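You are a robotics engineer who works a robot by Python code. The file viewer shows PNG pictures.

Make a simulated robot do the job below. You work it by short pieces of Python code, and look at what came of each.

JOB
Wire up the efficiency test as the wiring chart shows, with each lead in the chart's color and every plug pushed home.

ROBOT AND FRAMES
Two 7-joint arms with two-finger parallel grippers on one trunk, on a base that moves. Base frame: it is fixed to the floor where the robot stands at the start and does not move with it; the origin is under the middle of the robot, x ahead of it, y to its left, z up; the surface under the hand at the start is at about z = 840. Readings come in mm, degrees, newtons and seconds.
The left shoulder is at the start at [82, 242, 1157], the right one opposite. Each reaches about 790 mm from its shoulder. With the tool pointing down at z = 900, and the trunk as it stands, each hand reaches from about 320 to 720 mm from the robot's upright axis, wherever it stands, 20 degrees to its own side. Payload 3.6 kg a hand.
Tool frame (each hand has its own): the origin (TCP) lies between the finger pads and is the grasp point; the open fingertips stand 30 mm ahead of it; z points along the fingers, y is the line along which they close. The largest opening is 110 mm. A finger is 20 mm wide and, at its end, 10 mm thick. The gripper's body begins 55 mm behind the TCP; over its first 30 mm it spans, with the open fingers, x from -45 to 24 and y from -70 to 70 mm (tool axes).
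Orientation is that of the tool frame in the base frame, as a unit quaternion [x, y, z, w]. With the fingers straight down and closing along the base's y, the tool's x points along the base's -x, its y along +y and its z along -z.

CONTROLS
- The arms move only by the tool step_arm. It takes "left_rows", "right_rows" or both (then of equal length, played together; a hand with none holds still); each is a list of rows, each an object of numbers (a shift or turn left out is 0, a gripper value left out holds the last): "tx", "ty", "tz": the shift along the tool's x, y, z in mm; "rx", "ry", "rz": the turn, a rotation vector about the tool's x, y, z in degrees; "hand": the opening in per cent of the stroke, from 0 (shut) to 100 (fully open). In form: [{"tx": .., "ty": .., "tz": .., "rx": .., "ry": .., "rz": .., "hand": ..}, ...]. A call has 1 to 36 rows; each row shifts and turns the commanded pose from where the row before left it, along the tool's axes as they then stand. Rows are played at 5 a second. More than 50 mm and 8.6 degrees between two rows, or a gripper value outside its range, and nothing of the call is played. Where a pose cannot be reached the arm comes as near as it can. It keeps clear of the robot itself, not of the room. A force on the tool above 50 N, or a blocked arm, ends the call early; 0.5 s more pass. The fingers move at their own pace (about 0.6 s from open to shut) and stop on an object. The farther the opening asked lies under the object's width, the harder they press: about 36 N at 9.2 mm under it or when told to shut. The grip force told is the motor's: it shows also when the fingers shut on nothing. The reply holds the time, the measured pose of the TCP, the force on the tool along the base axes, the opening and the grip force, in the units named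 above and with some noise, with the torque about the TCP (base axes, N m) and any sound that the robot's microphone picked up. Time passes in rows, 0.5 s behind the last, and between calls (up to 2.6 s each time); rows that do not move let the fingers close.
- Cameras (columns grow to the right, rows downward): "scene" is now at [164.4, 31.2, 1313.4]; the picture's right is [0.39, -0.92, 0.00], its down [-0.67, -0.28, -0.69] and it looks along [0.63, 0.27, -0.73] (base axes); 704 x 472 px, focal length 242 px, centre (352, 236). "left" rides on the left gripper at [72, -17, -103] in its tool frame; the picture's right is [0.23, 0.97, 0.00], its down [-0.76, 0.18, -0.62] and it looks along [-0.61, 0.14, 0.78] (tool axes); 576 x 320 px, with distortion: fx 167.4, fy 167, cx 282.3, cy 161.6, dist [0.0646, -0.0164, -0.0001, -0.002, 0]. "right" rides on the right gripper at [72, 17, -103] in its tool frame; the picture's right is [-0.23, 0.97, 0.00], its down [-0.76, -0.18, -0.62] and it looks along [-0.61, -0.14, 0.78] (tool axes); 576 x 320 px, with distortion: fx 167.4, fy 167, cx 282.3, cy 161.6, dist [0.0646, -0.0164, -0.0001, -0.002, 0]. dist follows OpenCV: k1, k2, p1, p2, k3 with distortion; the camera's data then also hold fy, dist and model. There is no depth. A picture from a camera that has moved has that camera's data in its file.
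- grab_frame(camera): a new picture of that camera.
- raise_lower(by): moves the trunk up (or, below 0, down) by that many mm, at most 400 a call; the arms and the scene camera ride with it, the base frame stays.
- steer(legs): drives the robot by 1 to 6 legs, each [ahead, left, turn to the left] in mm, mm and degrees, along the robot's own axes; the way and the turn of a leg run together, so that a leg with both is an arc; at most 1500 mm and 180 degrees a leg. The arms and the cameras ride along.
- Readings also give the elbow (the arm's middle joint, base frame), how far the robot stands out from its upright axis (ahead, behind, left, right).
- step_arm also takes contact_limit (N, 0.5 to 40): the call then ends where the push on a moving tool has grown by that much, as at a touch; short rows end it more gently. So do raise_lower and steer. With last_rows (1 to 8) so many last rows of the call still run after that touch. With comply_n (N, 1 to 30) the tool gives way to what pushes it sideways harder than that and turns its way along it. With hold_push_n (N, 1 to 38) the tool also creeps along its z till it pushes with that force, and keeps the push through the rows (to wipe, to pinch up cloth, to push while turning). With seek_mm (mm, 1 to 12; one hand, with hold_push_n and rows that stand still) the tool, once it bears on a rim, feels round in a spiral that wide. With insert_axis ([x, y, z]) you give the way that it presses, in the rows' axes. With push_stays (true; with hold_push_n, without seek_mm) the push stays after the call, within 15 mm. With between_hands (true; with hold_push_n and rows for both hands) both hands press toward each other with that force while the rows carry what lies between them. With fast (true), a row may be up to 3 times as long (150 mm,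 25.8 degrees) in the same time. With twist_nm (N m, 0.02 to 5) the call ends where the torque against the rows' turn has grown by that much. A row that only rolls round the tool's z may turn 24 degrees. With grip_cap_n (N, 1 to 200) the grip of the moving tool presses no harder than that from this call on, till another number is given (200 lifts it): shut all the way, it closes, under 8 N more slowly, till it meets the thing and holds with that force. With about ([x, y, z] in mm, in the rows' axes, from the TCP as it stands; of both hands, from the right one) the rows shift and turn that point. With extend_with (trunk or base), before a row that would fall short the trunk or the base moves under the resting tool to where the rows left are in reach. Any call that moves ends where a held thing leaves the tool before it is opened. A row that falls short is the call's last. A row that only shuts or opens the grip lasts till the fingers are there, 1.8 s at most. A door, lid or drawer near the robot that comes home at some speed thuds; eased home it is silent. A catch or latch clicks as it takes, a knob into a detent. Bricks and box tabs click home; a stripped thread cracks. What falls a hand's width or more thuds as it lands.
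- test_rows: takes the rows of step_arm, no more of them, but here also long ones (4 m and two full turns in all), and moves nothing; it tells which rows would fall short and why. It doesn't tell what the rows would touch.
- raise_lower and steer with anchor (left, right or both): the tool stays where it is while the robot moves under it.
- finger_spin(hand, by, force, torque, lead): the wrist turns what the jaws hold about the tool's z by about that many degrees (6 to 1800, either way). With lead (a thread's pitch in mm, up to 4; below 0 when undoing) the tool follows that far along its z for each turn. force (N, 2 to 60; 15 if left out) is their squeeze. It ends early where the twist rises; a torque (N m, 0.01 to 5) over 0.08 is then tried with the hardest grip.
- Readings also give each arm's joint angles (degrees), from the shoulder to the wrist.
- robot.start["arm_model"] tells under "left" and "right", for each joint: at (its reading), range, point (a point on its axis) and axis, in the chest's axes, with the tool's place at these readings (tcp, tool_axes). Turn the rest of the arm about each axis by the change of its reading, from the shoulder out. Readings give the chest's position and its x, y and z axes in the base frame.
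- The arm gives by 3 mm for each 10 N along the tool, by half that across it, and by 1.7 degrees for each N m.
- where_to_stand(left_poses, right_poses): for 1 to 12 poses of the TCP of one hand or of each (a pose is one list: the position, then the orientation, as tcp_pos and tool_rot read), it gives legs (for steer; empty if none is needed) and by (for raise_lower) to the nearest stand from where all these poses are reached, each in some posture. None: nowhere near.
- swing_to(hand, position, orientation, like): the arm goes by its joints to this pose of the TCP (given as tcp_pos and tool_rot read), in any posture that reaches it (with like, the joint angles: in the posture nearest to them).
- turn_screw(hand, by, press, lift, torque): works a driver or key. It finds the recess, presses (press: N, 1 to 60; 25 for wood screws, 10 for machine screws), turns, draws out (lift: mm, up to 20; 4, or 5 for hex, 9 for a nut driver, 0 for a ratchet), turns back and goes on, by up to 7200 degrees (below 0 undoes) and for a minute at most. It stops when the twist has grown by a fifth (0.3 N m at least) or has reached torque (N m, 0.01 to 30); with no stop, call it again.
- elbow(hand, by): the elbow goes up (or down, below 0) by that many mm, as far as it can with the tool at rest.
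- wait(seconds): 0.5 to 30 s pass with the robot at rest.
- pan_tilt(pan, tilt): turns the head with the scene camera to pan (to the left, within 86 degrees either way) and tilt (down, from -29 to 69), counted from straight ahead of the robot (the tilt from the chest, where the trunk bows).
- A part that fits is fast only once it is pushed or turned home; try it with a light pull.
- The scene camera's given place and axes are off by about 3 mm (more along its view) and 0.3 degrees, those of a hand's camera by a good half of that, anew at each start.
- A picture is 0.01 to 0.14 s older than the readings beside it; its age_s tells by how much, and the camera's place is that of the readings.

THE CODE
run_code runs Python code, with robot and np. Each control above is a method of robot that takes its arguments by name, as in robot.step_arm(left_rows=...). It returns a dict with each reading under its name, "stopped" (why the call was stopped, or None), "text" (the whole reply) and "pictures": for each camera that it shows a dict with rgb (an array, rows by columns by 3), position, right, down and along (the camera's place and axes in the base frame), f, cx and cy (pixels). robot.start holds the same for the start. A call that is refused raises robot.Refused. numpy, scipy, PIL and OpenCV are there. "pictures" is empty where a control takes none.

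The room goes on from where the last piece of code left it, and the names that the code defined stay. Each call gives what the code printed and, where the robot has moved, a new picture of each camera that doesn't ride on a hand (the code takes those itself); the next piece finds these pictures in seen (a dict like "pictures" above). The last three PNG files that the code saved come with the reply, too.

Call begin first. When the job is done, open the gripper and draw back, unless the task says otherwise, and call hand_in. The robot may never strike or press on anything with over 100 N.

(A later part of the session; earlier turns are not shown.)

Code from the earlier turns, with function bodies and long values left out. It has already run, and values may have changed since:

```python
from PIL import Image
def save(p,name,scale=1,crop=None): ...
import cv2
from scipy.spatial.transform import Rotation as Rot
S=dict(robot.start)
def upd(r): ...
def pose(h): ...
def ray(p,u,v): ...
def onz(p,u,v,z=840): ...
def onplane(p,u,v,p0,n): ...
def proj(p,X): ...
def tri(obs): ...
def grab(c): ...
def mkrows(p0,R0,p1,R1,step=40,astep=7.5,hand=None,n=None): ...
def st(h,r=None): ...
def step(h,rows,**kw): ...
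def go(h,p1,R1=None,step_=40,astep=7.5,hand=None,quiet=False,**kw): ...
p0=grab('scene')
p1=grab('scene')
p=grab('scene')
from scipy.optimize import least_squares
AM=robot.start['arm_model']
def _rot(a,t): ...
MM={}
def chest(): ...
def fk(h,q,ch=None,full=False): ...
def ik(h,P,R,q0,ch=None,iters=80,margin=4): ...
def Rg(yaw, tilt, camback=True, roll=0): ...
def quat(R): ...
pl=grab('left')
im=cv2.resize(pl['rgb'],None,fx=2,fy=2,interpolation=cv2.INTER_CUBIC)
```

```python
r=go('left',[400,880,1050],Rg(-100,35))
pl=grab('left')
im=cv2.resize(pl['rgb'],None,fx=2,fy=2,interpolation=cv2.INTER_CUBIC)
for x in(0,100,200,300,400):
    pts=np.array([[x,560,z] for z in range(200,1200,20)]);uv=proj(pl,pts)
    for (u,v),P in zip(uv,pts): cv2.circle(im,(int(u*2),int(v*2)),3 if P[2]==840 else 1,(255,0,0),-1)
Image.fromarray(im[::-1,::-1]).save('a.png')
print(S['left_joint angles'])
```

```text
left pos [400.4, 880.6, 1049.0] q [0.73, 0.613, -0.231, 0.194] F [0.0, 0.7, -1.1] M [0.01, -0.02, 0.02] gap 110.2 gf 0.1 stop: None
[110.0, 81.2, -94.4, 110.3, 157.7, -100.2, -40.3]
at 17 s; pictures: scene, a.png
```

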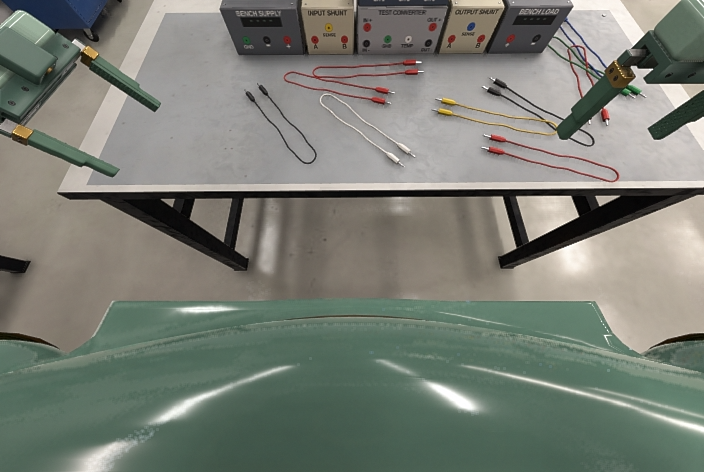

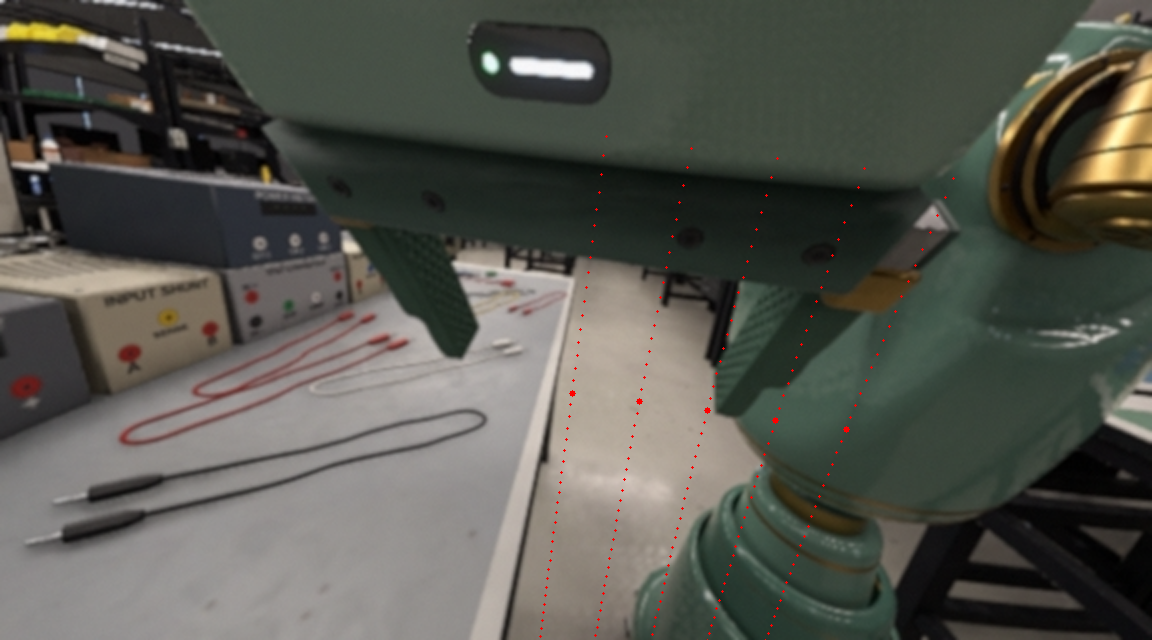

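```python
rng=np.random.default_rng(0)
def iksols(h,P,R,ch=None,n=40):
    m=MM[h];out=[]
    for i in range(n):
        q0=rng.uniform(m['rng'][:,0],m['rng'][:,1]);q0[:4]=[rng.uniform(30,130),rng.uniform(0,80),rng.uniform(-110,-20),rng.uniform(40,120)]
        q,ok=ik(h,np.array(P,float),R,q0,ch)
        if ok: out.append(q)
    return out
def marg(h,q): r=MM[h]['rng'];return np.minimum(q-r[:,0],r[:,1]-q).min()
c,C=chest();ch=(c+[170,0,0],C)
for h,y in(('right',400),('left',720)):
  for cb,tl in((True,30),(False,45)):
    s=iksols(h,[850,y,890],Rg(0,tl,cb),ch)
    s.sort(key=lambda q:-marg(h,q))
    print(h,cb,len(s))
    for q in s[:6]: print('  ',q.round(),marg(h,q).round(),fk(h,q,ch,True)[2][3].round())
r=upd(robot.steer(legs=[[170,0,0]]));print(r['text'])
r=upd(robot.pan_tilt(pan=0,tilt=55))
p2=grab('scene'); save(p2,'b',2)
```

```text
right True 31
   [ 83.  24. -83.  70.  74. -77.  74.] 47.0 [ 536.  214. 1086.]
   [ 83.  24. -82.  70.  74. -77.  74.] 47.0 [ 535.  214. 1084.]
   [ 91.  24. -98.  70.  80. -68.  76.] 47.0 [ 543.  214. 1121.]
   [ 82.  24. -82.  70.  74. -78.  74.] 47.0 [ 535.  214. 1083.]
   [ 78.  23. -74.  70.  71. -82.  72.] 46.0 [ 530.  218. 1066.]
   [  95.   24. -104.   70.   82.  -65.   77.] 43.0 [ 546.  217. 1135.]
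right False 28
   [ 83.  29. -91.  81.  53. -67. -91.] 52.0 [ 526.  190. 1086.]
   [ 77.  29. -81.  81.  50. -71. -96.] 52.0 [ 518.  192. 1060.]
   [ 76.  28. -80.  81.  50. -71. -96.] 51.0 [ 517.  192. 1058.]
   [ 74.  28. -76.  81.  49. -73. -98.] 51.0 [ 513.  194. 1047.]
   [ 72.  28. -74.  81.  49. -73. -99.] 51.0 [ 511.  196. 1042.]
   [  67.   26.  -66.   81.   46.  -76. -103.] 49.0 [ 504.  203. 1021.]
left True 22
   [ 85.  25. -87.  70.  76. -74.  74.] 48.0 [ 536.  904. 1095.]
   [ 92.  25. -98.  70.  80. -68.  75.] 48.0 [ 541.  903. 1122.]
   [ 77.  24. -72.  70.  70. -82.  71.] 47.0 [ 527.  898. 1061.]
   [ 76.  23. -71.  70.  70. -83.  71.] 46.0 [ 526.  898. 1059.]
   [ 68.  19. -55.  70.  62. -91.  66.] 42.0 [ 516.  880. 1023.]
   [ 67.  18. -52.  70.  61. -92.  65.] 41.0 [ 514.  876. 1017.]
left False 30
   [ 82.  30. -89.  81.  52. -67. -93.] 53.0 [ 521.  927. 1080.]
   [ 80.  29. -86.  81.  52. -68. -94.] 52.0 [ 519.  927. 1072.]
   [ 74.  29. -76.  81.  49. -72. -99.] 52.0 [ 511.  923. 1047.]
   [  66.   26.  -63.   81.   46.  -77. -106.] 49.0 [ 499.  912. 1015.]
   [  64.   25.  -60.   81.   45.  -77. -107.] 48.0 [ 497.  909. 1009.]
   [  55.   18.  -42.   81.   38.  -82. -118.] 41.0 [479. 876. 968.]
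time_s: 19.9
left_tcp_pos: [571.7, 882.3, 1048.8]
left_tool_rot: [0.729, 0.614, -0.231, 0.194]
left_contact_force: [0.0, 0.5, -0.5]
left_moment: [0.01, 0.01, 0.0]
left_finger_gap: 110.2
left_gripper_force: 0.1
left_joint angles: [110.1, 81.2, -94.4, 110.4, 157.6, -100.2, -40.3]
left_elbow: [325.4, 1104.3, 1177.9]
right_tcp_pos: [554.3, 227.9, 1079.4]
right_tool_rot: [-0.001, 1.0, 0.0, -0.001]
right_contact_force: [0.2, -0.1, -0.3]
right_moment: [0.0, 0.0, -0.03]
right_finger_gap: 109.9
right_gripper_force: 0.2
right_joint angles: [136.1, 73.5, -109.8, 124.6, -113.7, 119.9, -170.5]
right_elbow: [353.4, 26.0, 1226.2]
trunk travel left (down, up): [-282.0, 481.0]
robot x, y, heading: [170.9, 558.0, 0.2]
stands out: [480.0, 328.0, 610.0, 603.0]
chest position: [233.1, 558.7, 1168.5]
chest axes: [[0.9863, 0.0028, -0.1652], [-0.0029, 1.0, 0.0], [0.1652, 0.0005, 0.9863]]
head pan, tilt: [0.1, 68.6]
at 21 s; pictures: scene, b.png
```

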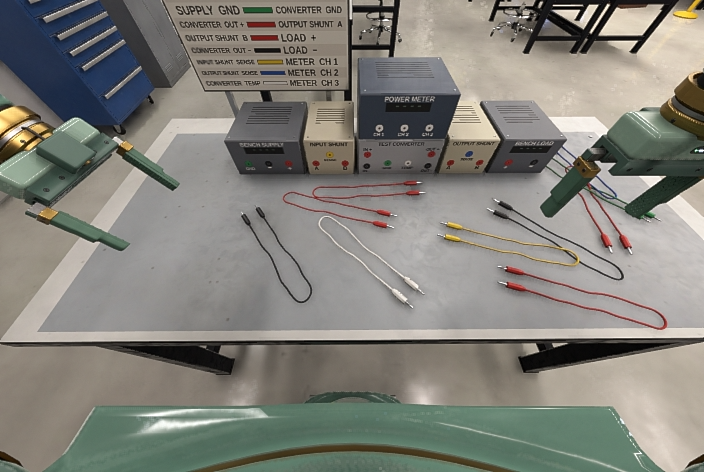

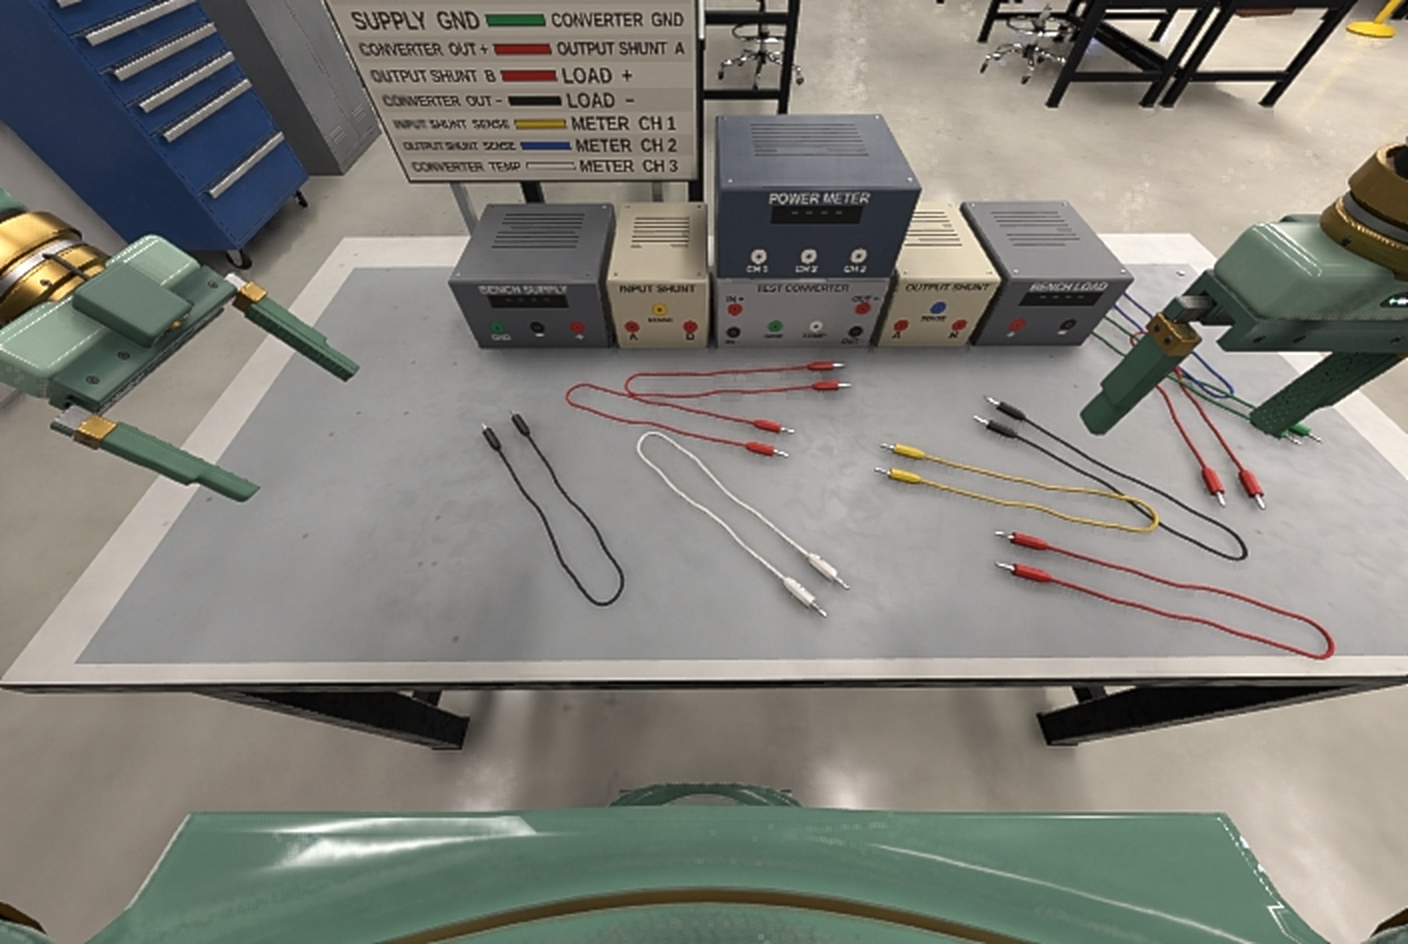

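```python
def swing(h,P,R,like):
    r=upd(robot.swing_to(hand=h,position=[float(v) for v in P],orientation=quat(R),like=[float(v) for v in like]));st(h);print(S[h+'_joint angles']);return r
q0=[83,24,-83,70,74,-77,74]
for h,P in(('right',[640,250,1080]),('left',[640,860,1050])):
    q,ok=ik(h,np.array(P,float),Rg(0,30),q0);print(q,ok)
    try: swing(h,P,Rg(0,30),q)
    except robot.Refused as e: print(e)
```

```text
[ 101.36   72.53  -75.27  129.07  108.38 -103.69   88.61] True
right pos [640.2, 250.5, 1078.3] q [0.0, 0.966, -0.002, 0.258] F [0.2, 0.1, -0.1] M [0.01, -0.04, 0.03] gap 109.9 gf 0.0 stop: None
[98.5, 72.2, -72.9, 129.3, 108.0, -104.6, 89.2]
[ 96.4   71.93 -77.08 130.34 100.83 -99.03  88.8 ] True
left pos [639.4, 861.2, 1049.5] q [0.001, 0.966, 0.0, 0.258] F [0.3, 0.3, -0.6] M [-0.02, 0.01, -0.05] gap 110.2 gf 0.0 stop: None
[99.7, 72.4, -78.7, 130.7, 102.5, -99.4, 89.0]
at 29 s; pictures: scene
```

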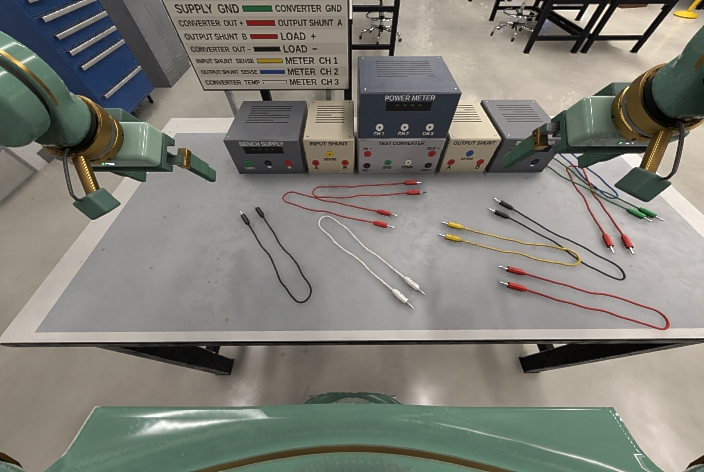

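```python
def state():
    return upd(robot.wait(seconds=0.5))
def shot(c,keep=None):
    p=grab(c)
    if c!='scene': p['tcp'],p['R']=pose(c)
    p['cam']=c
    if keep is not None: keep.append(p)
    return p
def up(p,name,scale=2,crop=None,flip=True):
    im=Image.fromarray(p['rgb'])
    if crop: im=im.crop(crop)
    im=im.resize((int(im.width*scale),int(im.height*scale)),Image.BICUBIC)
    if flip and p.get('cam')!='scene': im=im.rotate(180)
    if name: im.save(name+'.png')
    return im
V=[]
go('left',[800,760,930],Rg(0,35));go('right',[800,430,930],Rg(0,35));state()
a=shot('left',V);b=shot('right',V)
up(a,'a');up(b,'b')
print(a['position'],b['position'])
```

```text
left pos [801.4, 759.1, 929.6] q [0.0, 0.954, 0.0, 0.301] F [-0.3, 0.0, -0.4] M [0.0, 0.01, 0.0] gap 110.2 gf 0.0 stop: None
right pos [798.5, 429.6, 931.8] q [-0.001, 0.954, 0.003, 0.298] F [0.1, -0.8, 0.1] M [0.02, 0.0, -0.02] gap 109.9 gf 0.1 stop: None
[682.5 742.5 971.7] [680.  446.6 972.4]
at 33 s; pictures: scene, a.png, b.png
```

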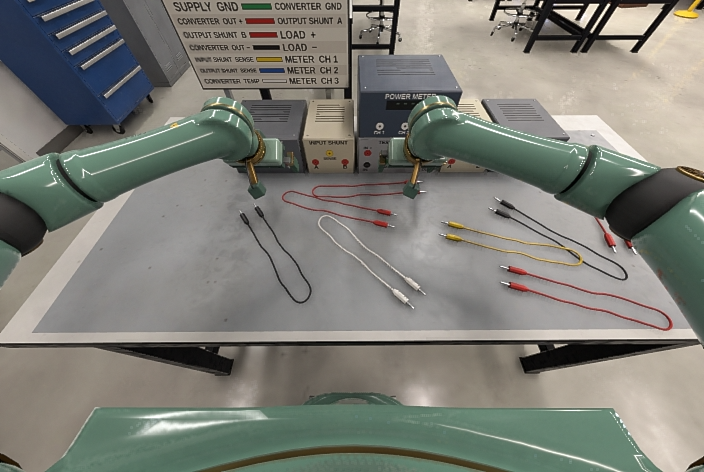

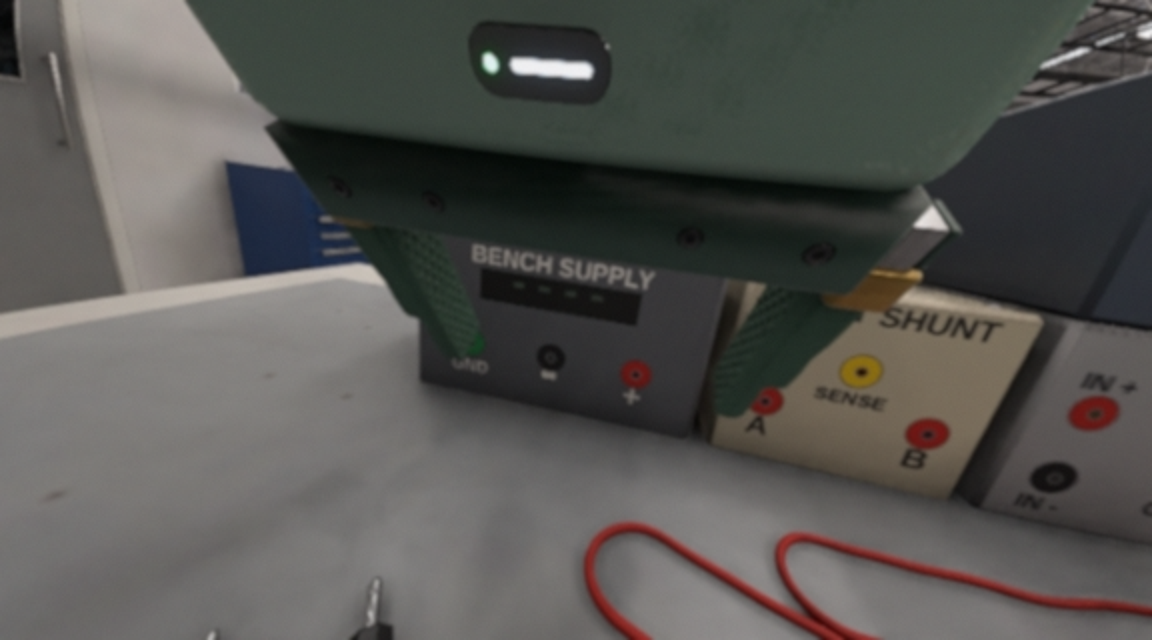

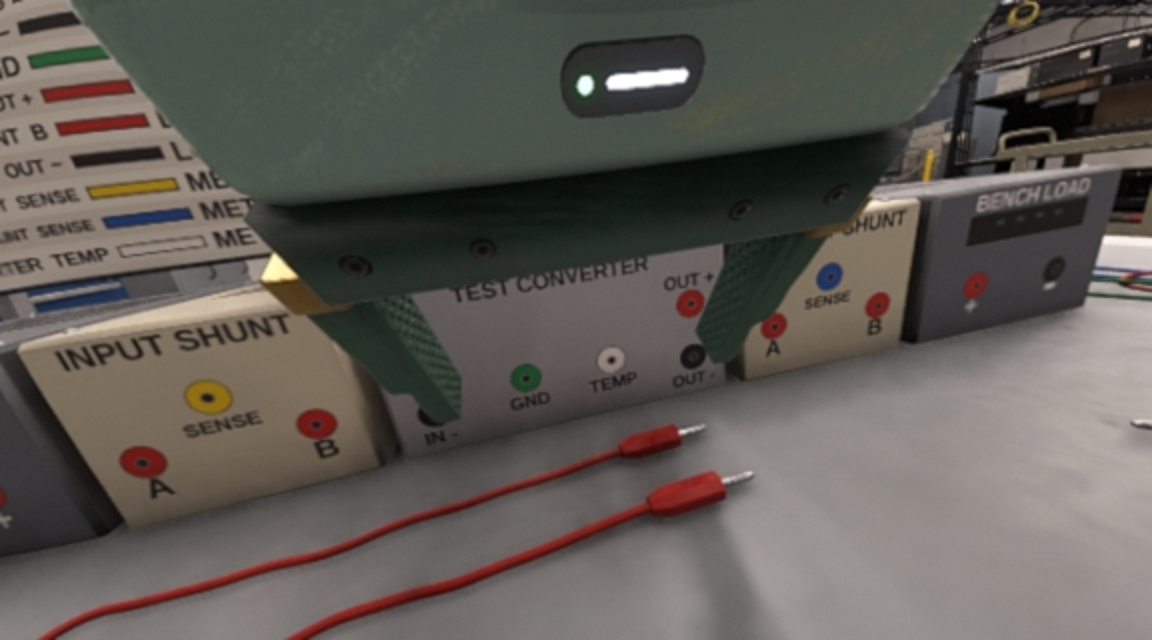

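```python
def view(h,P,R):
    go(h,P,R,quiet=True);state();return shot(h,V)
L=[([790,860,940],Rg(-10,30)),([790,800,1010],Rg(15,20)),([780,900,960],Rg(-30,40))]
Rr=[([790,300,930],Rg(15,35)),([790,180,930],Rg(-10,35)),([790,100,960],Rg(25,30)),([790,330,1040],Rg(20,35)),([790,470,1050],Rg(-10,40)),([790,540,940],Rg(5,35)),([780,560,1030],Rg(-25,25))]
for P,R in L: view('left',P,R)
for P,R in Rr: view('right',P,R)
go('right',[720,200,1050],Rg(0,30))
for P,R in [([790,680,930],Rg(10,35)),([790,560,930],Rg(-20,35)),([790,520,1050],Rg(-15,35))]: view('left',P,R)
go('left',[700,850,1050],Rg(0,30));state()
ps=shot('scene',V)
def montage(ims,cols,name):
    w,h=ims[0].size;rows=(len(ims)+cols-1)//cols
    M=Image.new('RGB',(w*cols,h*rows))
    for i,im in enumerate(ims): M.paste(im,((i%cols)*w,(i//cols)*h))
    M.save(name+'.png')
montage([up(p,None,0.8) for p in V[:-1]],3,'a')
up(ps,'b',4,(210,90,580,190))
```

```text
right pos [713.9, 197.9, 1047.5] q [0.002, 0.966, 0.001, 0.259] F [-0.6, 0.1, 0.2] M [0.0, -0.01, 0.0] gap 109.9 gf 0.1 stop: None
left pos [699.2, 851.4, 1048.9] q [0.001, 0.965, -0.003, 0.264] F [0.1, 0.2, -0.2] M [0.02, -0.02, 0.01] gap 110.2 gf 0.1 stop: None
at 64 s; pictures: scene, a.png, b.png
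```

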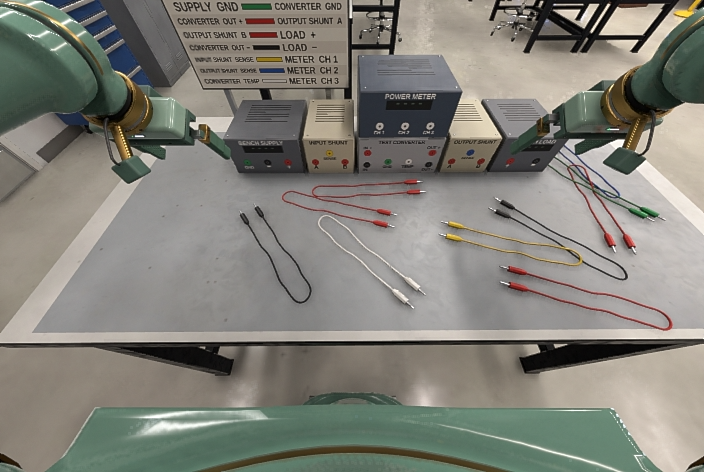

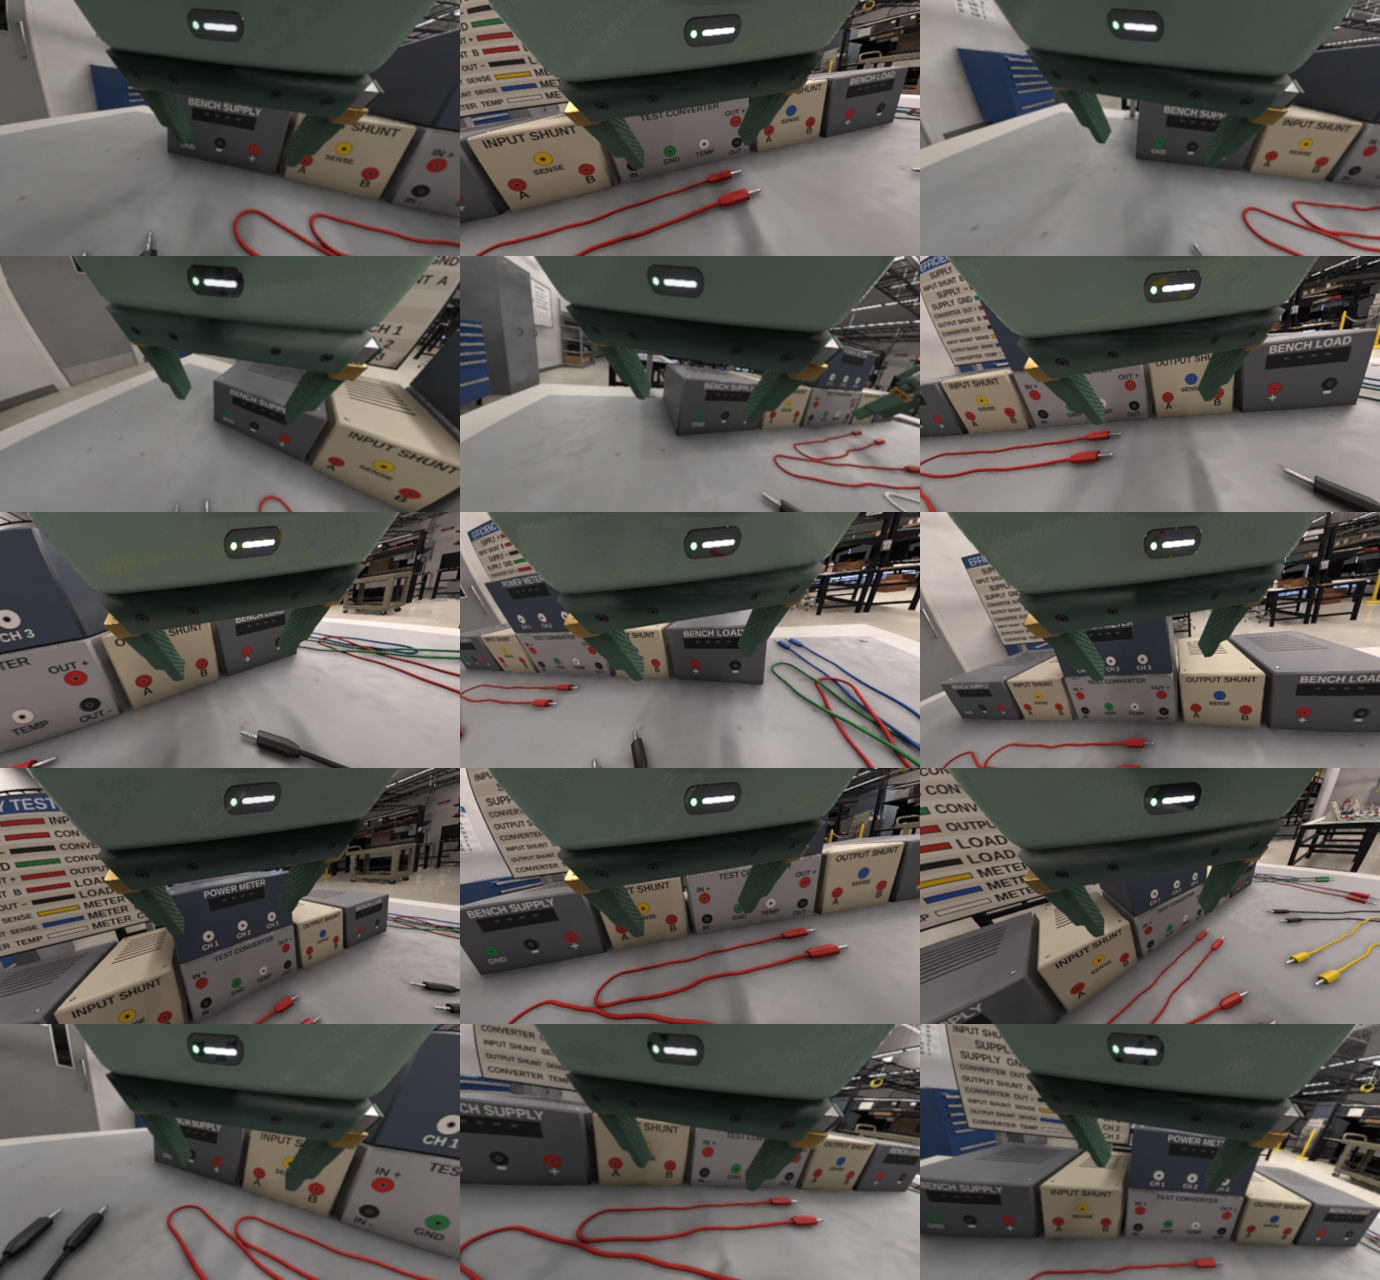

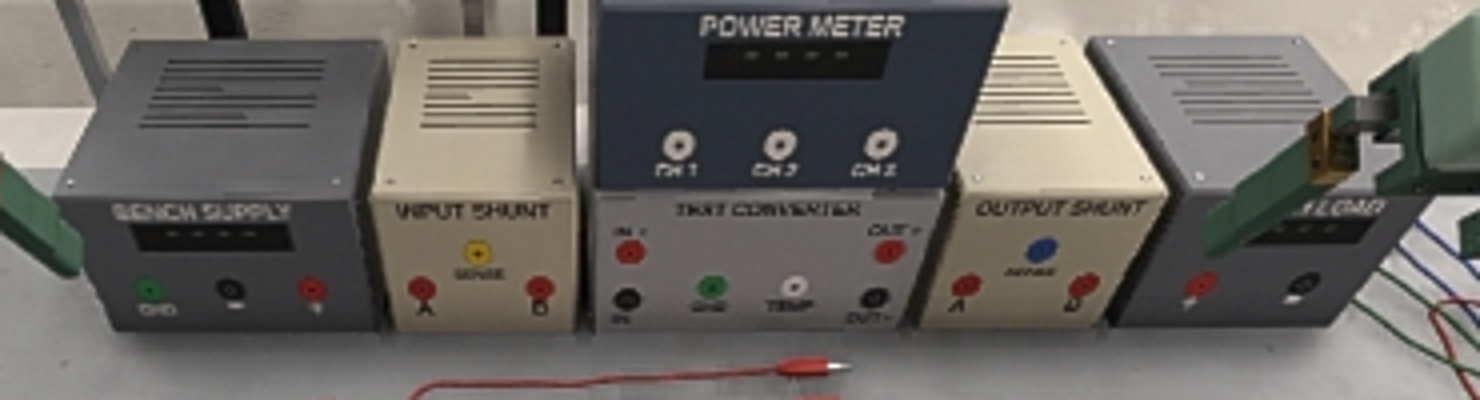

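```python
from scipy.ndimage import map_coordinates, gaussian_filter
pix=dict(sG=(149,289),sM=(230,289),sP=(311,289),iA=(421,288),iS=(478,252),iB=(539,288),cIP=(630,251),cIM=(627,299),cG=(711,287),cT=(794,286),cOP=(889,250),cOM=(874,297),oA=(966,285),oS=(1042,249),oB=(1084,284),lP=(1201,284),lM=(1305,283),m1=(679,145),m2=(780,144),m3=(881,143))
SK={k:onplane(ps,210+(u+.5)/4-.5,90+(v+.5)/4-.5,[886,0,0],np.array([1,0,0.])) for k,(u,v) in pix.items()}
def sample(p,X):
    sh=X.shape[:-1];uv=proj(p,X.reshape(-1,3))
    im=p['rgb'].astype(np.float32)
    ok=(uv[:,0]>=0)&(uv[:,0]<im.shape[1]-1)&(uv[:,1]>=0)&(uv[:,1]<im.shape[0]-1)&((X.reshape(-1,3)-p['position'])@p['along']>5)
    out=np.stack([map_coordinates(im[...,c],[uv[:,1],uv[:,0]],order=3,mode='nearest') for c in range(3)],-1)
    out[~ok]=0
    return out.reshape(sh+(3,)),ok.reshape(sh)
def patch(p,c,e1,e2,w,h,res=0.5):
    a=np.arange(-w/2,w/2+1e-6,res);b=np.arange(-h/2,h/2+1e-6,res)
    X=np.array(c,float)+a[None,:,None]*np.array(e1,float)+b[:,None,None]*np.array(e2,float)
    return sample(p,X)
ims=[]
for i in (0,1,5,6,10,12):
    im,_=patch(V[i],[886,470,915],[0,-1,0],[0,0,-1],900,170,0.65);im=np.clip(im,0,255).astype(np.uint8).copy()
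    for k,X in SK.items(): cv2.drawMarker(im,(int((470+450-X[1])/0.65),int((915+85-X[2])/0.65)),(0,255,255),cv2.MARKER_CROSS,5)
    ims.append(Image.fromarray(im))
montage(ims,1,'a');print(SK)
```

```text
{'sG': array([886.  , 851.51, 872.09]), 'sM': array([886.  , 795.26, 872.26]), 'sP': array([886.  , 739.05, 872.42]), 'iA': array([886.  , 662.68, 873.49]), 'iS': array([886.  , 620.97, 902.71]), 'iB': array([886.  , 581.05, 873.72]), 'cIP': array([886.  , 519.69, 903.77]), 'cIM': array([886.  , 519.78, 864.58]), 'cG': array([886.  , 462.33, 874.91]), 'cT': array([886.  , 405.29, 875.91]), 'cOP': array([886.  , 347.76, 905.01]), 'cOM': array([886.  , 347.87, 866.8 ]), 'oA': array([886.  , 287.3 , 877.08]), 'oS': array([886.  , 246.68, 906.06]), 'oB': array([886.  , 206.72, 878.15]), 'lP': array([886.  , 126.64, 878.38]), 'lM': array([886.  ,  56.06, 879.41]), 'm1': array([886.  , 493.99, 978.42]), 'm2': array([886.  , 433.33, 979.19]), 'm3': array([886.  , 372.82, 979.95])}
at 64 s; pictures: a.png
```

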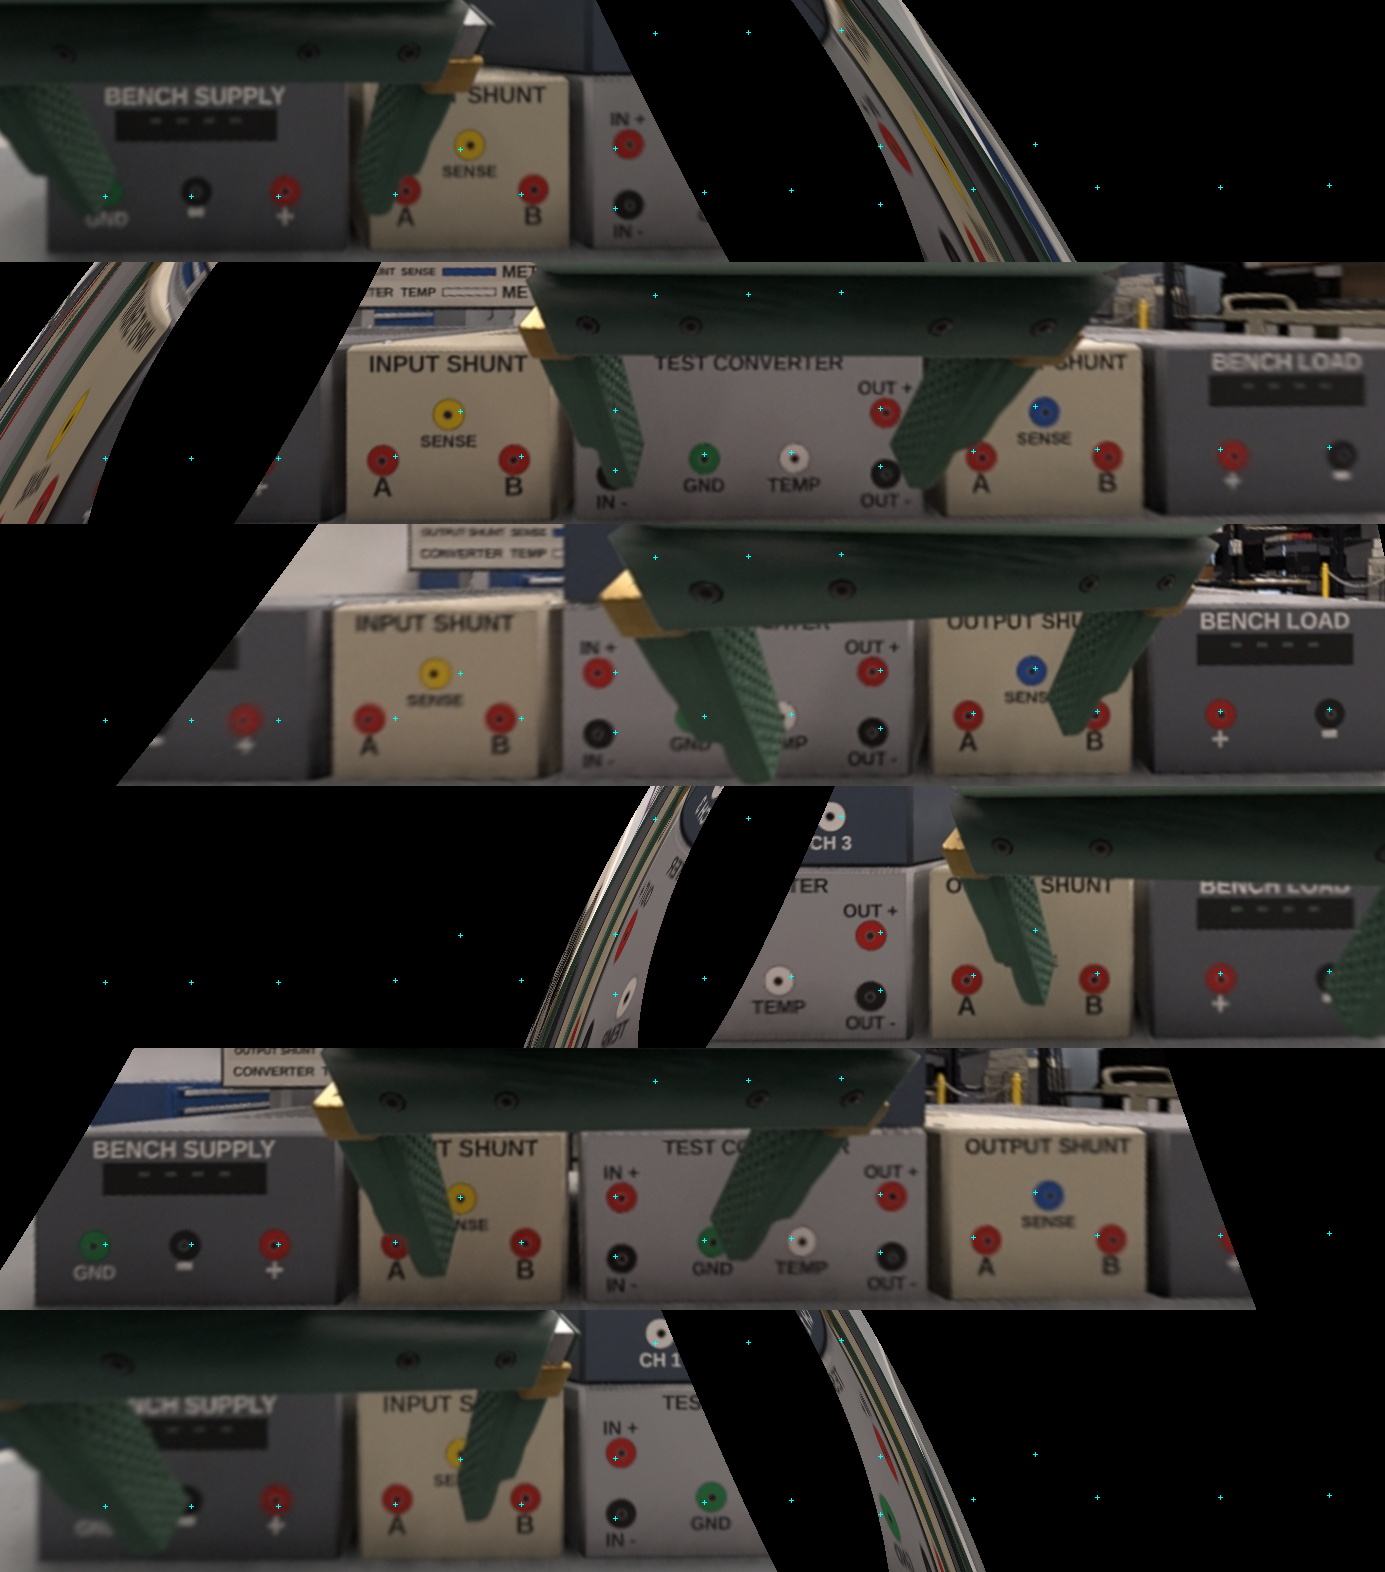

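```python
from scipy.signal import fftconvolve
def inview(p,X,m=6):
    d=X-p['position'];z=d@p['along']
    if z<10 or np.hypot(d@p['right'],d@p['down'])/z>1.9: return False
    u,v=proj(p,X);H,W=p['rgb'].shape[:2]
    return m<u<W-m and m<v<H-m
def ringfit(p,X,search=12,res=0.5,Rr=10.3):
    W=2*(search+14)
    im,ok=patch(p,X,[0,-1,0],[0,0,-1],W,W,res)
    n=im.shape[0];c=(n-1)/2
    a=np.arange(-13.5,13.51,res);r=np.hypot(*np.meshgrid(a,a))
    m1=((r>5)&(r<Rr-1.3)).astype(float);m2=((r>Rr+1.2)&(r<13.5)).astype(float);m1/=m1.sum();m2/=m2.sum()
    f=lambda I,m:np.stack([fftconvolve(I[...,k],m,'valid') for k in range(3)],-1)
    u1,u2=f(im,m1),f(im,m2);v1=(f(im**2,m1)-u1**2).sum(-1);v2=(f(im**2,m2)-u2**2).sum(-1)
    sc=((u1-u2)**2).sum(-1)/(v1+v2+20)
    j,i=np.unravel_index(sc.argmax(),sc.shape);o=(sc.shape[0]-1)/2
    x0=np.array([(i-o)*res,(j-o)*res])
    aa=(np.arange(n)-c)*res;A,B=np.meshgrid(aa,aa);sel=np.hypot(A-x0[0],B-x0[1])<13
    if not ok[sel].all(): return None
    As,Bs,I=A[sel],B[sel],im[sel]
    def resid(x):
        r=np.hypot(As-x[0],Bs-x[1]);s=abs(x[3])+.2
        M=np.stack([np.ones_like(r),1/(1+np.exp(np.clip((r-x[2])/s,-50,50))),np.exp(-r**2/18)],1)
        return (I-M@np.linalg.lstsq(M,I,rcond=None)[0]).ravel()
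    s=least_squares(resid,[x0[0],x0[1],Rr,0.6]);x=s.x
    q=np.sqrt(np.mean(s.fun**2))/np.sqrt(((u1-u2)[j,i]**2).mean())
    Xc=X+np.array([0,-x[0],-x[1]])
    return dict(X=Xc,uv=proj(p,Xc),q=q,r=x[2],sc=sc.max())
def camfix(p,d):
    # d: 6-vector correction in the camera's own axes
    A=np.stack([p['right'],p['down'],p['along']],1);q=dict(p)
    q['position']=p['position']+A@d[:3];B=A@Rot.from_rotvec(np.radians(d[3:6])).as_matrix()
    q['right'],q['down'],q['along']=B.T;return q
def detect(V,SK,search):
    obs=[]
    for i,p in enumerate(V):
        for k,X in SK.items():
            if not inview(p,X):continue
            d=X-p['position']
            if d[0]/np.linalg.norm(d)<0.5 or (p['cam']!='scene' and np.linalg.norm(d)>420):continue
            f=ringfit(p,X,search)
            if f and f['q']<0.13 and 9<f['r']<11.8: obs.append((i,k,f['uv'],f['q'],f['r']))
    return obs
for k in SK: SK[k][0]=880;SK[k][2]=SK[k][2]+(SK[k][1]-450)*0.008
obs=detect(V,SK,10)
print(len(obs),np.median([o[4] for o in obs]))
for k in SK:
    o=[(V[i],*uv) for i,kk,uv,q,r in obs if kk==k]
    if len(o)>1:
        X,e=tri(o);print(k,len(o),X,np.abs(e).max().round(2))
```

```text
57 9.414566938501157
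cIP 11 [878.08 519.29 907.6 ] 2.76
cIM 10 [877.85 519.14 869.14] 3.05
cG 8 [879.15 461.86 878.36] 3.71
cOP 7 [878.72 348.92 907.31] 1.89
cOM 8 [878.74 348.7  868.83] 1.65
oS 8 [880.33 248.8  907.29] 1.7
m2 3 [877.87 432.8  980.92] 0.65
at 64 s; pictures: none, as the robot has not moved
```

```python
def ringfit(p,X,search=12,res=0.5,Rr=9.3):
    W=2*(search+14)
    im,ok=patch(p,X,[0,-1,0],[0,0,-1],W,W,res)
    n=im.shape[0];c=(n-1)/2
    a=np.arange(-13.5,13.51,res);r=np.hypot(*np.meshgrid(a,a))
    m1=((r>4.5)&(r<Rr-1.3)).astype(float);m2=((r>Rr+1.0)&(r<12.5)).astype(float);m1/=m1.sum();m2/=m2.sum()
    f=lambda I,m:np.stack([fftconvolve(I[...,k],m,'valid') for k in range(3)],-1)
    u1,u2=f(im,m1),f(im,m2);v1=(f(im**2,m1)-u1**2).sum(-1);v2=(f(im**2,m2)-u2**2).sum(-1)
    sc=((u1-u2)**2).sum(-1)/(v1+v2+20)
    j,i=np.unravel_index(sc.argmax(),sc.shape);o=(sc.shape[0]-1)/2
    x0=np.array([(i-o)*res,(j-o)*res])
    aa=(np.arange(n)-c)*res;A,B=np.meshgrid(aa,aa);rr=np.hypot(A-x0[0],B-x0[1]);sel=(rr<12.5)&((B-x0[1])<9.5)
    if not ok[sel].all(): return None
    As,Bs,I=A[sel],B[sel],im[sel]
    def resid(x):
        r=np.hypot(As-x[0],Bs-x[1]);s=abs(x[3])+.2
        M=np.stack([np.ones_like(r),1/(1+np.exp(np.clip((r-x[2])/s,-50,50))),np.exp(-r**2/18),np.exp(-r**2/5)],1)
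        return (I-M@np.linalg.lstsq(M,I,rcond=None)[0]).ravel()
    s=least_squares(resid,[x0[0],x0[1],Rr,0.6]);x=s.x
    q=np.sqrt(np.mean(s.fun**2))/np.sqrt(((u1-u2)[j,i]**2).mean())
    Xc=X+np.array([0,-x[0],-x[1]])
    return dict(X=Xc,uv=proj(p,Xc),q=q,r=x[2],sc=sc.max())
def detect(V,SK,search,qm=0.16):
    obs=[]
    for i,p in enumerate(V):
        for k,X in SK.items():
            if not inview(p,X):continue
            d=X-p['position']
            if d[0]/np.linalg.norm(d)<0.5 or (p['cam']!='scene' and np.linalg.norm(d)>420):continue
            f=ringfit(p,X,search)
            if f and f['q']<qm and 8.2<f['r']<10.6: obs.append((i,k,f['uv'],f['q'],f['r']))
    return obs
for k in SK: SK[k][0]=878.5;SK[k][2]+=3
obs=detect(V,SK,8)
print(len(obs),np.median([o[4] for o in obs]))
for k in SK:
    o=[(V[i],*uv) for i,kk,uv,q,r in obs if kk==k]
    if len(o)>1:
        X,e=tri(o);print(k,len(o),X,np.abs(e).max().round(2))
    else: print(k,len(o))
```

```text
135 9.323709316201617
sG 3 [873.45 845.3  881.66] 0.44
sM 8 [876.5  790.09 879.13] 2.05
sP 7 [877.7  735.61 878.76] 1.9
iA 8 [876.9  659.97 879.19] 3.22
iS 4 [877.94 619.39 908.52] 0.66
iB 12 [877.76 579.48 878.91] 2.73
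cIP 10 [877.88 519.26 907.41] 3.03
cIM 10 [877.87 519.13 869.17] 3.02
cG 8 [879.14 461.85 878.48] 3.62
cT 2 [874.97 406.2  878.94] 0.64
cOP 8 [878.72 348.84 906.9 ] 1.99
cOM 10 [879.05 348.75 868.63] 1.68
oA 8 [879.77 289.02 879.23] 1.85
oS 8 [880.32 248.8  907.3 ] 1.71
oB 6 [880.   208.74 878.44] 1.09
lP 6 [881.18 128.87 878.43] 1.27
lM 4 [882.08  59.1  879.26] 1.61
m1 4 [875.95 494.44 982.96] 1.26
m2 5 [878.64 433.58 981.66] 1.34
m3 4 [878.53 373.41 981.6 ] 0.88
at 64 s; pictures: none, as the robot has not moved
```

```python
keys=list(SK)
def bundle(V,obs,SK,pose_noise=True):
    cams=['left','right','scene'];nv=len(V)
    def unpack(x):
        cd={c:x[6*i:6*i+6] for i,c in enumerate(cams)}
        pl=x[18:20];P=x[20:20+3*len(keys)].reshape(-1,3);dv=x[20+3*len(keys):].reshape(-1,6)
        return cd,pl,P,dv
    oi=[[j for j,o in enumerate(obs) if o[0]==i] for i in range(nv)]
    def res(x):
        cd,pl,P,dv=unpack(x);out=[]
        for i,p in enumerate(V):
            if not oi[i]:continue
            q=camfix(p,cd[p['cam']]+dv[i])
            X=P[[keys.index(obs[j][1]) for j in oi[i]]]
            out.append(((np.atleast_2d(proj(q,X))-np.array([obs[j][2] for j in oi[i]]))/0.2).ravel())
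        for c in cams: out.append(cd[c]/(np.array([3,3,5,.4,.4,.4]) if c=='scene' else np.array([2,2,3,.25,.25,.25])))
        out.append((P[:,0]-pl[0]-pl[1]*(P[:,1]-450)/1000)/1.0)
        out.append((dv/np.array([.4,.4,.4,.1,.1,.1])).ravel())
        return np.concatenate(out)
    x0=np.r_[np.zeros(18),878,0,np.array([SK[k] for k in keys]).ravel(),np.zeros(6*nv)]
    s=least_squares(res,x0,loss='soft_l1')
    cov=np.linalg.inv(s.jac.T@s.jac)
    return unpack(s.x),s,np.sqrt(np.diag(cov))
(cd,pl,P,dv),s,sd=bundle(V,obs,SK)
print(cd,pl,sd[:20]);print(np.median(np.abs(s.fun[:2*len(obs)]))*0.2,np.abs(s.fun[:2*len(obs)]).max()*.2)
for k,X,e in zip(keys,P,sd[20:80].reshape(-1,3)):print(k,X,e)
print(dv)
```

```text
{'left': array([-1.1 , -1.73, -1.46, -0.05,  0.01,  0.17]), 'right': array([ 0.94,  0.24, -0.66, -0.14,  0.05,  0.13]), 'scene': array([ 1.38, -0.47,  1.23, -0.14, -0.08,  0.11])} [876.96  -8.51] [0.7  1.4  0.85 0.13 0.08 0.08 0.74 1.29 0.9  0.13 0.08 0.08 1.56 2.22 1.67 0.21 0.14 0.12 0.67 1.76]
0.024196903582151208 0.17397482843574608
sG [873.47 844.   879.83] [0.88 0.78 1.42]
sM [874.19 789.05 879.54] [0.73 0.73 1.43]
sP [874.6  734.07 879.72] [0.75 0.72 1.42]
iA [875.29 659.15 879.47] [0.7  0.68 1.4 ]
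iS [875.27 619.2  907.63] [0.7  0.68 1.4 ]
iB [875.89 579.29 879.48] [0.68 0.67 1.39]
cIP [876.38 519.38 907.6 ] [0.66 0.68 1.39]
cIM [876.42 519.38 869.45] [0.67 0.69 1.39]
cG [876.92 462.48 879.39] [0.67 0.71 1.4 ]
cT [877.05 406.55 879.67] [0.95 0.79 1.45]
cOP [877.79 349.67 907.46] [0.68 0.71 1.4 ]
cOM [877.81 349.62 869.41] [0.68 0.72 1.41]
oA [878.4  289.82 879.33] [0.72 0.73 1.42]
oS [878.71 249.92 907.43] [0.76 0.75 1.43]
oB [879.07 210.13 879.31] [0.77 0.75 1.45]
lP [879.66 130.31 879.42] [0.84 0.78 1.5 ]
lM [880.23  60.67 879.4 ] [0.94 0.81 1.56]
m1 [876.7  494.38 981.91] [0.87 0.71 1.41]
m2 [877.06 434.43 981.93] [0.7  0.73 1.39]
m3 [877.57 374.47 981.95] [0.75 0.75 1.4 ]
[[ 0.22  0.14 -0.12 -0.01  0.02 -0.02]
 [ 0.08  0.57  0.52 -0.24 -0.03  0.01]
 [ 0.01 -0.28  0.    0.07  0.01 -0.01]
 [-0.16  0.12  0.11 -0.06 -0.01 -0.02]
 [-0.06  0.14 -0.   -0.05 -0.01 -0.04]
 [-1.64 -0.05  0.18  0.01 -0.07 -0.01]
 [-0.09  0.21 -0.02 -0.05 -0.01 -0.01]
 [ 0.05 -0.07 -0.07  0.02  0.02  0.01]
 [ 0.3  -0.33 -0.12  0.14  0.06  0.04]
 [-0.15 -0.87  0.49  0.07  0.01 -0.02]
 [ 0.61  0.1  -0.64 -0.02  0.04  0.02]
 [-0.05  0.13 -0.34 -0.04 -0.   -0.03]
 [-0.13 -0.54  0.13  0.07 -0.    0.03]
 [-0.33  0.28 -0.02 -0.06 -0.04  0.03]
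 [ 0.75 -0.11 -0.1   0.04  0.04  0.05]
 [ 0.02 -0.01  0.01 -0.01 -0.    0.01]]
at 64 s; pictures: none, as the robot has not moved
```

```python
SK={k:X.copy() for k,X in zip(keys,P)};CD={c:cd[c].copy() for c in cd};PL=pl.copy()
def shot(c,keep=None):
    p=grab(c)
    if c!='scene': p['tcp'],p['R']=pose(c)
    p['cam']=c
    if keep is not None: keep.append(p)
    q=camfix(p,CD[c]);q['raw']=p
    return q
def topmap(p,x0,x1,y0,y1,z=845,res=1.0,grid=50,name=None):
    im,ok=patch(p,[(x0+x1)/2,(y0+y1)/2,z],[0,-1,0],[-1,0,0],y1-y0,x1-x0,res)
    im=np.clip(im,0,255).astype(np.uint8).copy()
    if grid:
        for x in np.arange(np.ceil(x0/grid)*grid,x1+1,grid):
            v=int((x1-x)/res);cv2.putText(im,str(int(x)),(2,v+4),0,0.4,(0,255,255),1)
            for y in np.arange(np.ceil(y0/grid)*grid,y1+1,grid): cv2.drawMarker(im,(int((y1-y)/res),v),(0,200,255),cv2.MARKER_CROSS,4)
        for y in np.arange(np.ceil(y0/grid)*grid,y1+1,grid): cv2.putText(im,str(int(y)),(int((y1-y)/res)-12,im.shape[0]-4),0,0.4,(0,255,255),1)
    im=Image.fromarray(im)
    if name: im.save(name+'.png')
    return im
topmap(camfix(p2|{'cam':'scene'},CD['scene']),420,1100,-300,950,res=0.85,name='a')
topmap(camfix(p0|{'cam':'scene'},CD['scene']),420,1100,-350,350,res=0.85,name='b')
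```

```text
at 64 s; pictures: a.png, b.png
```

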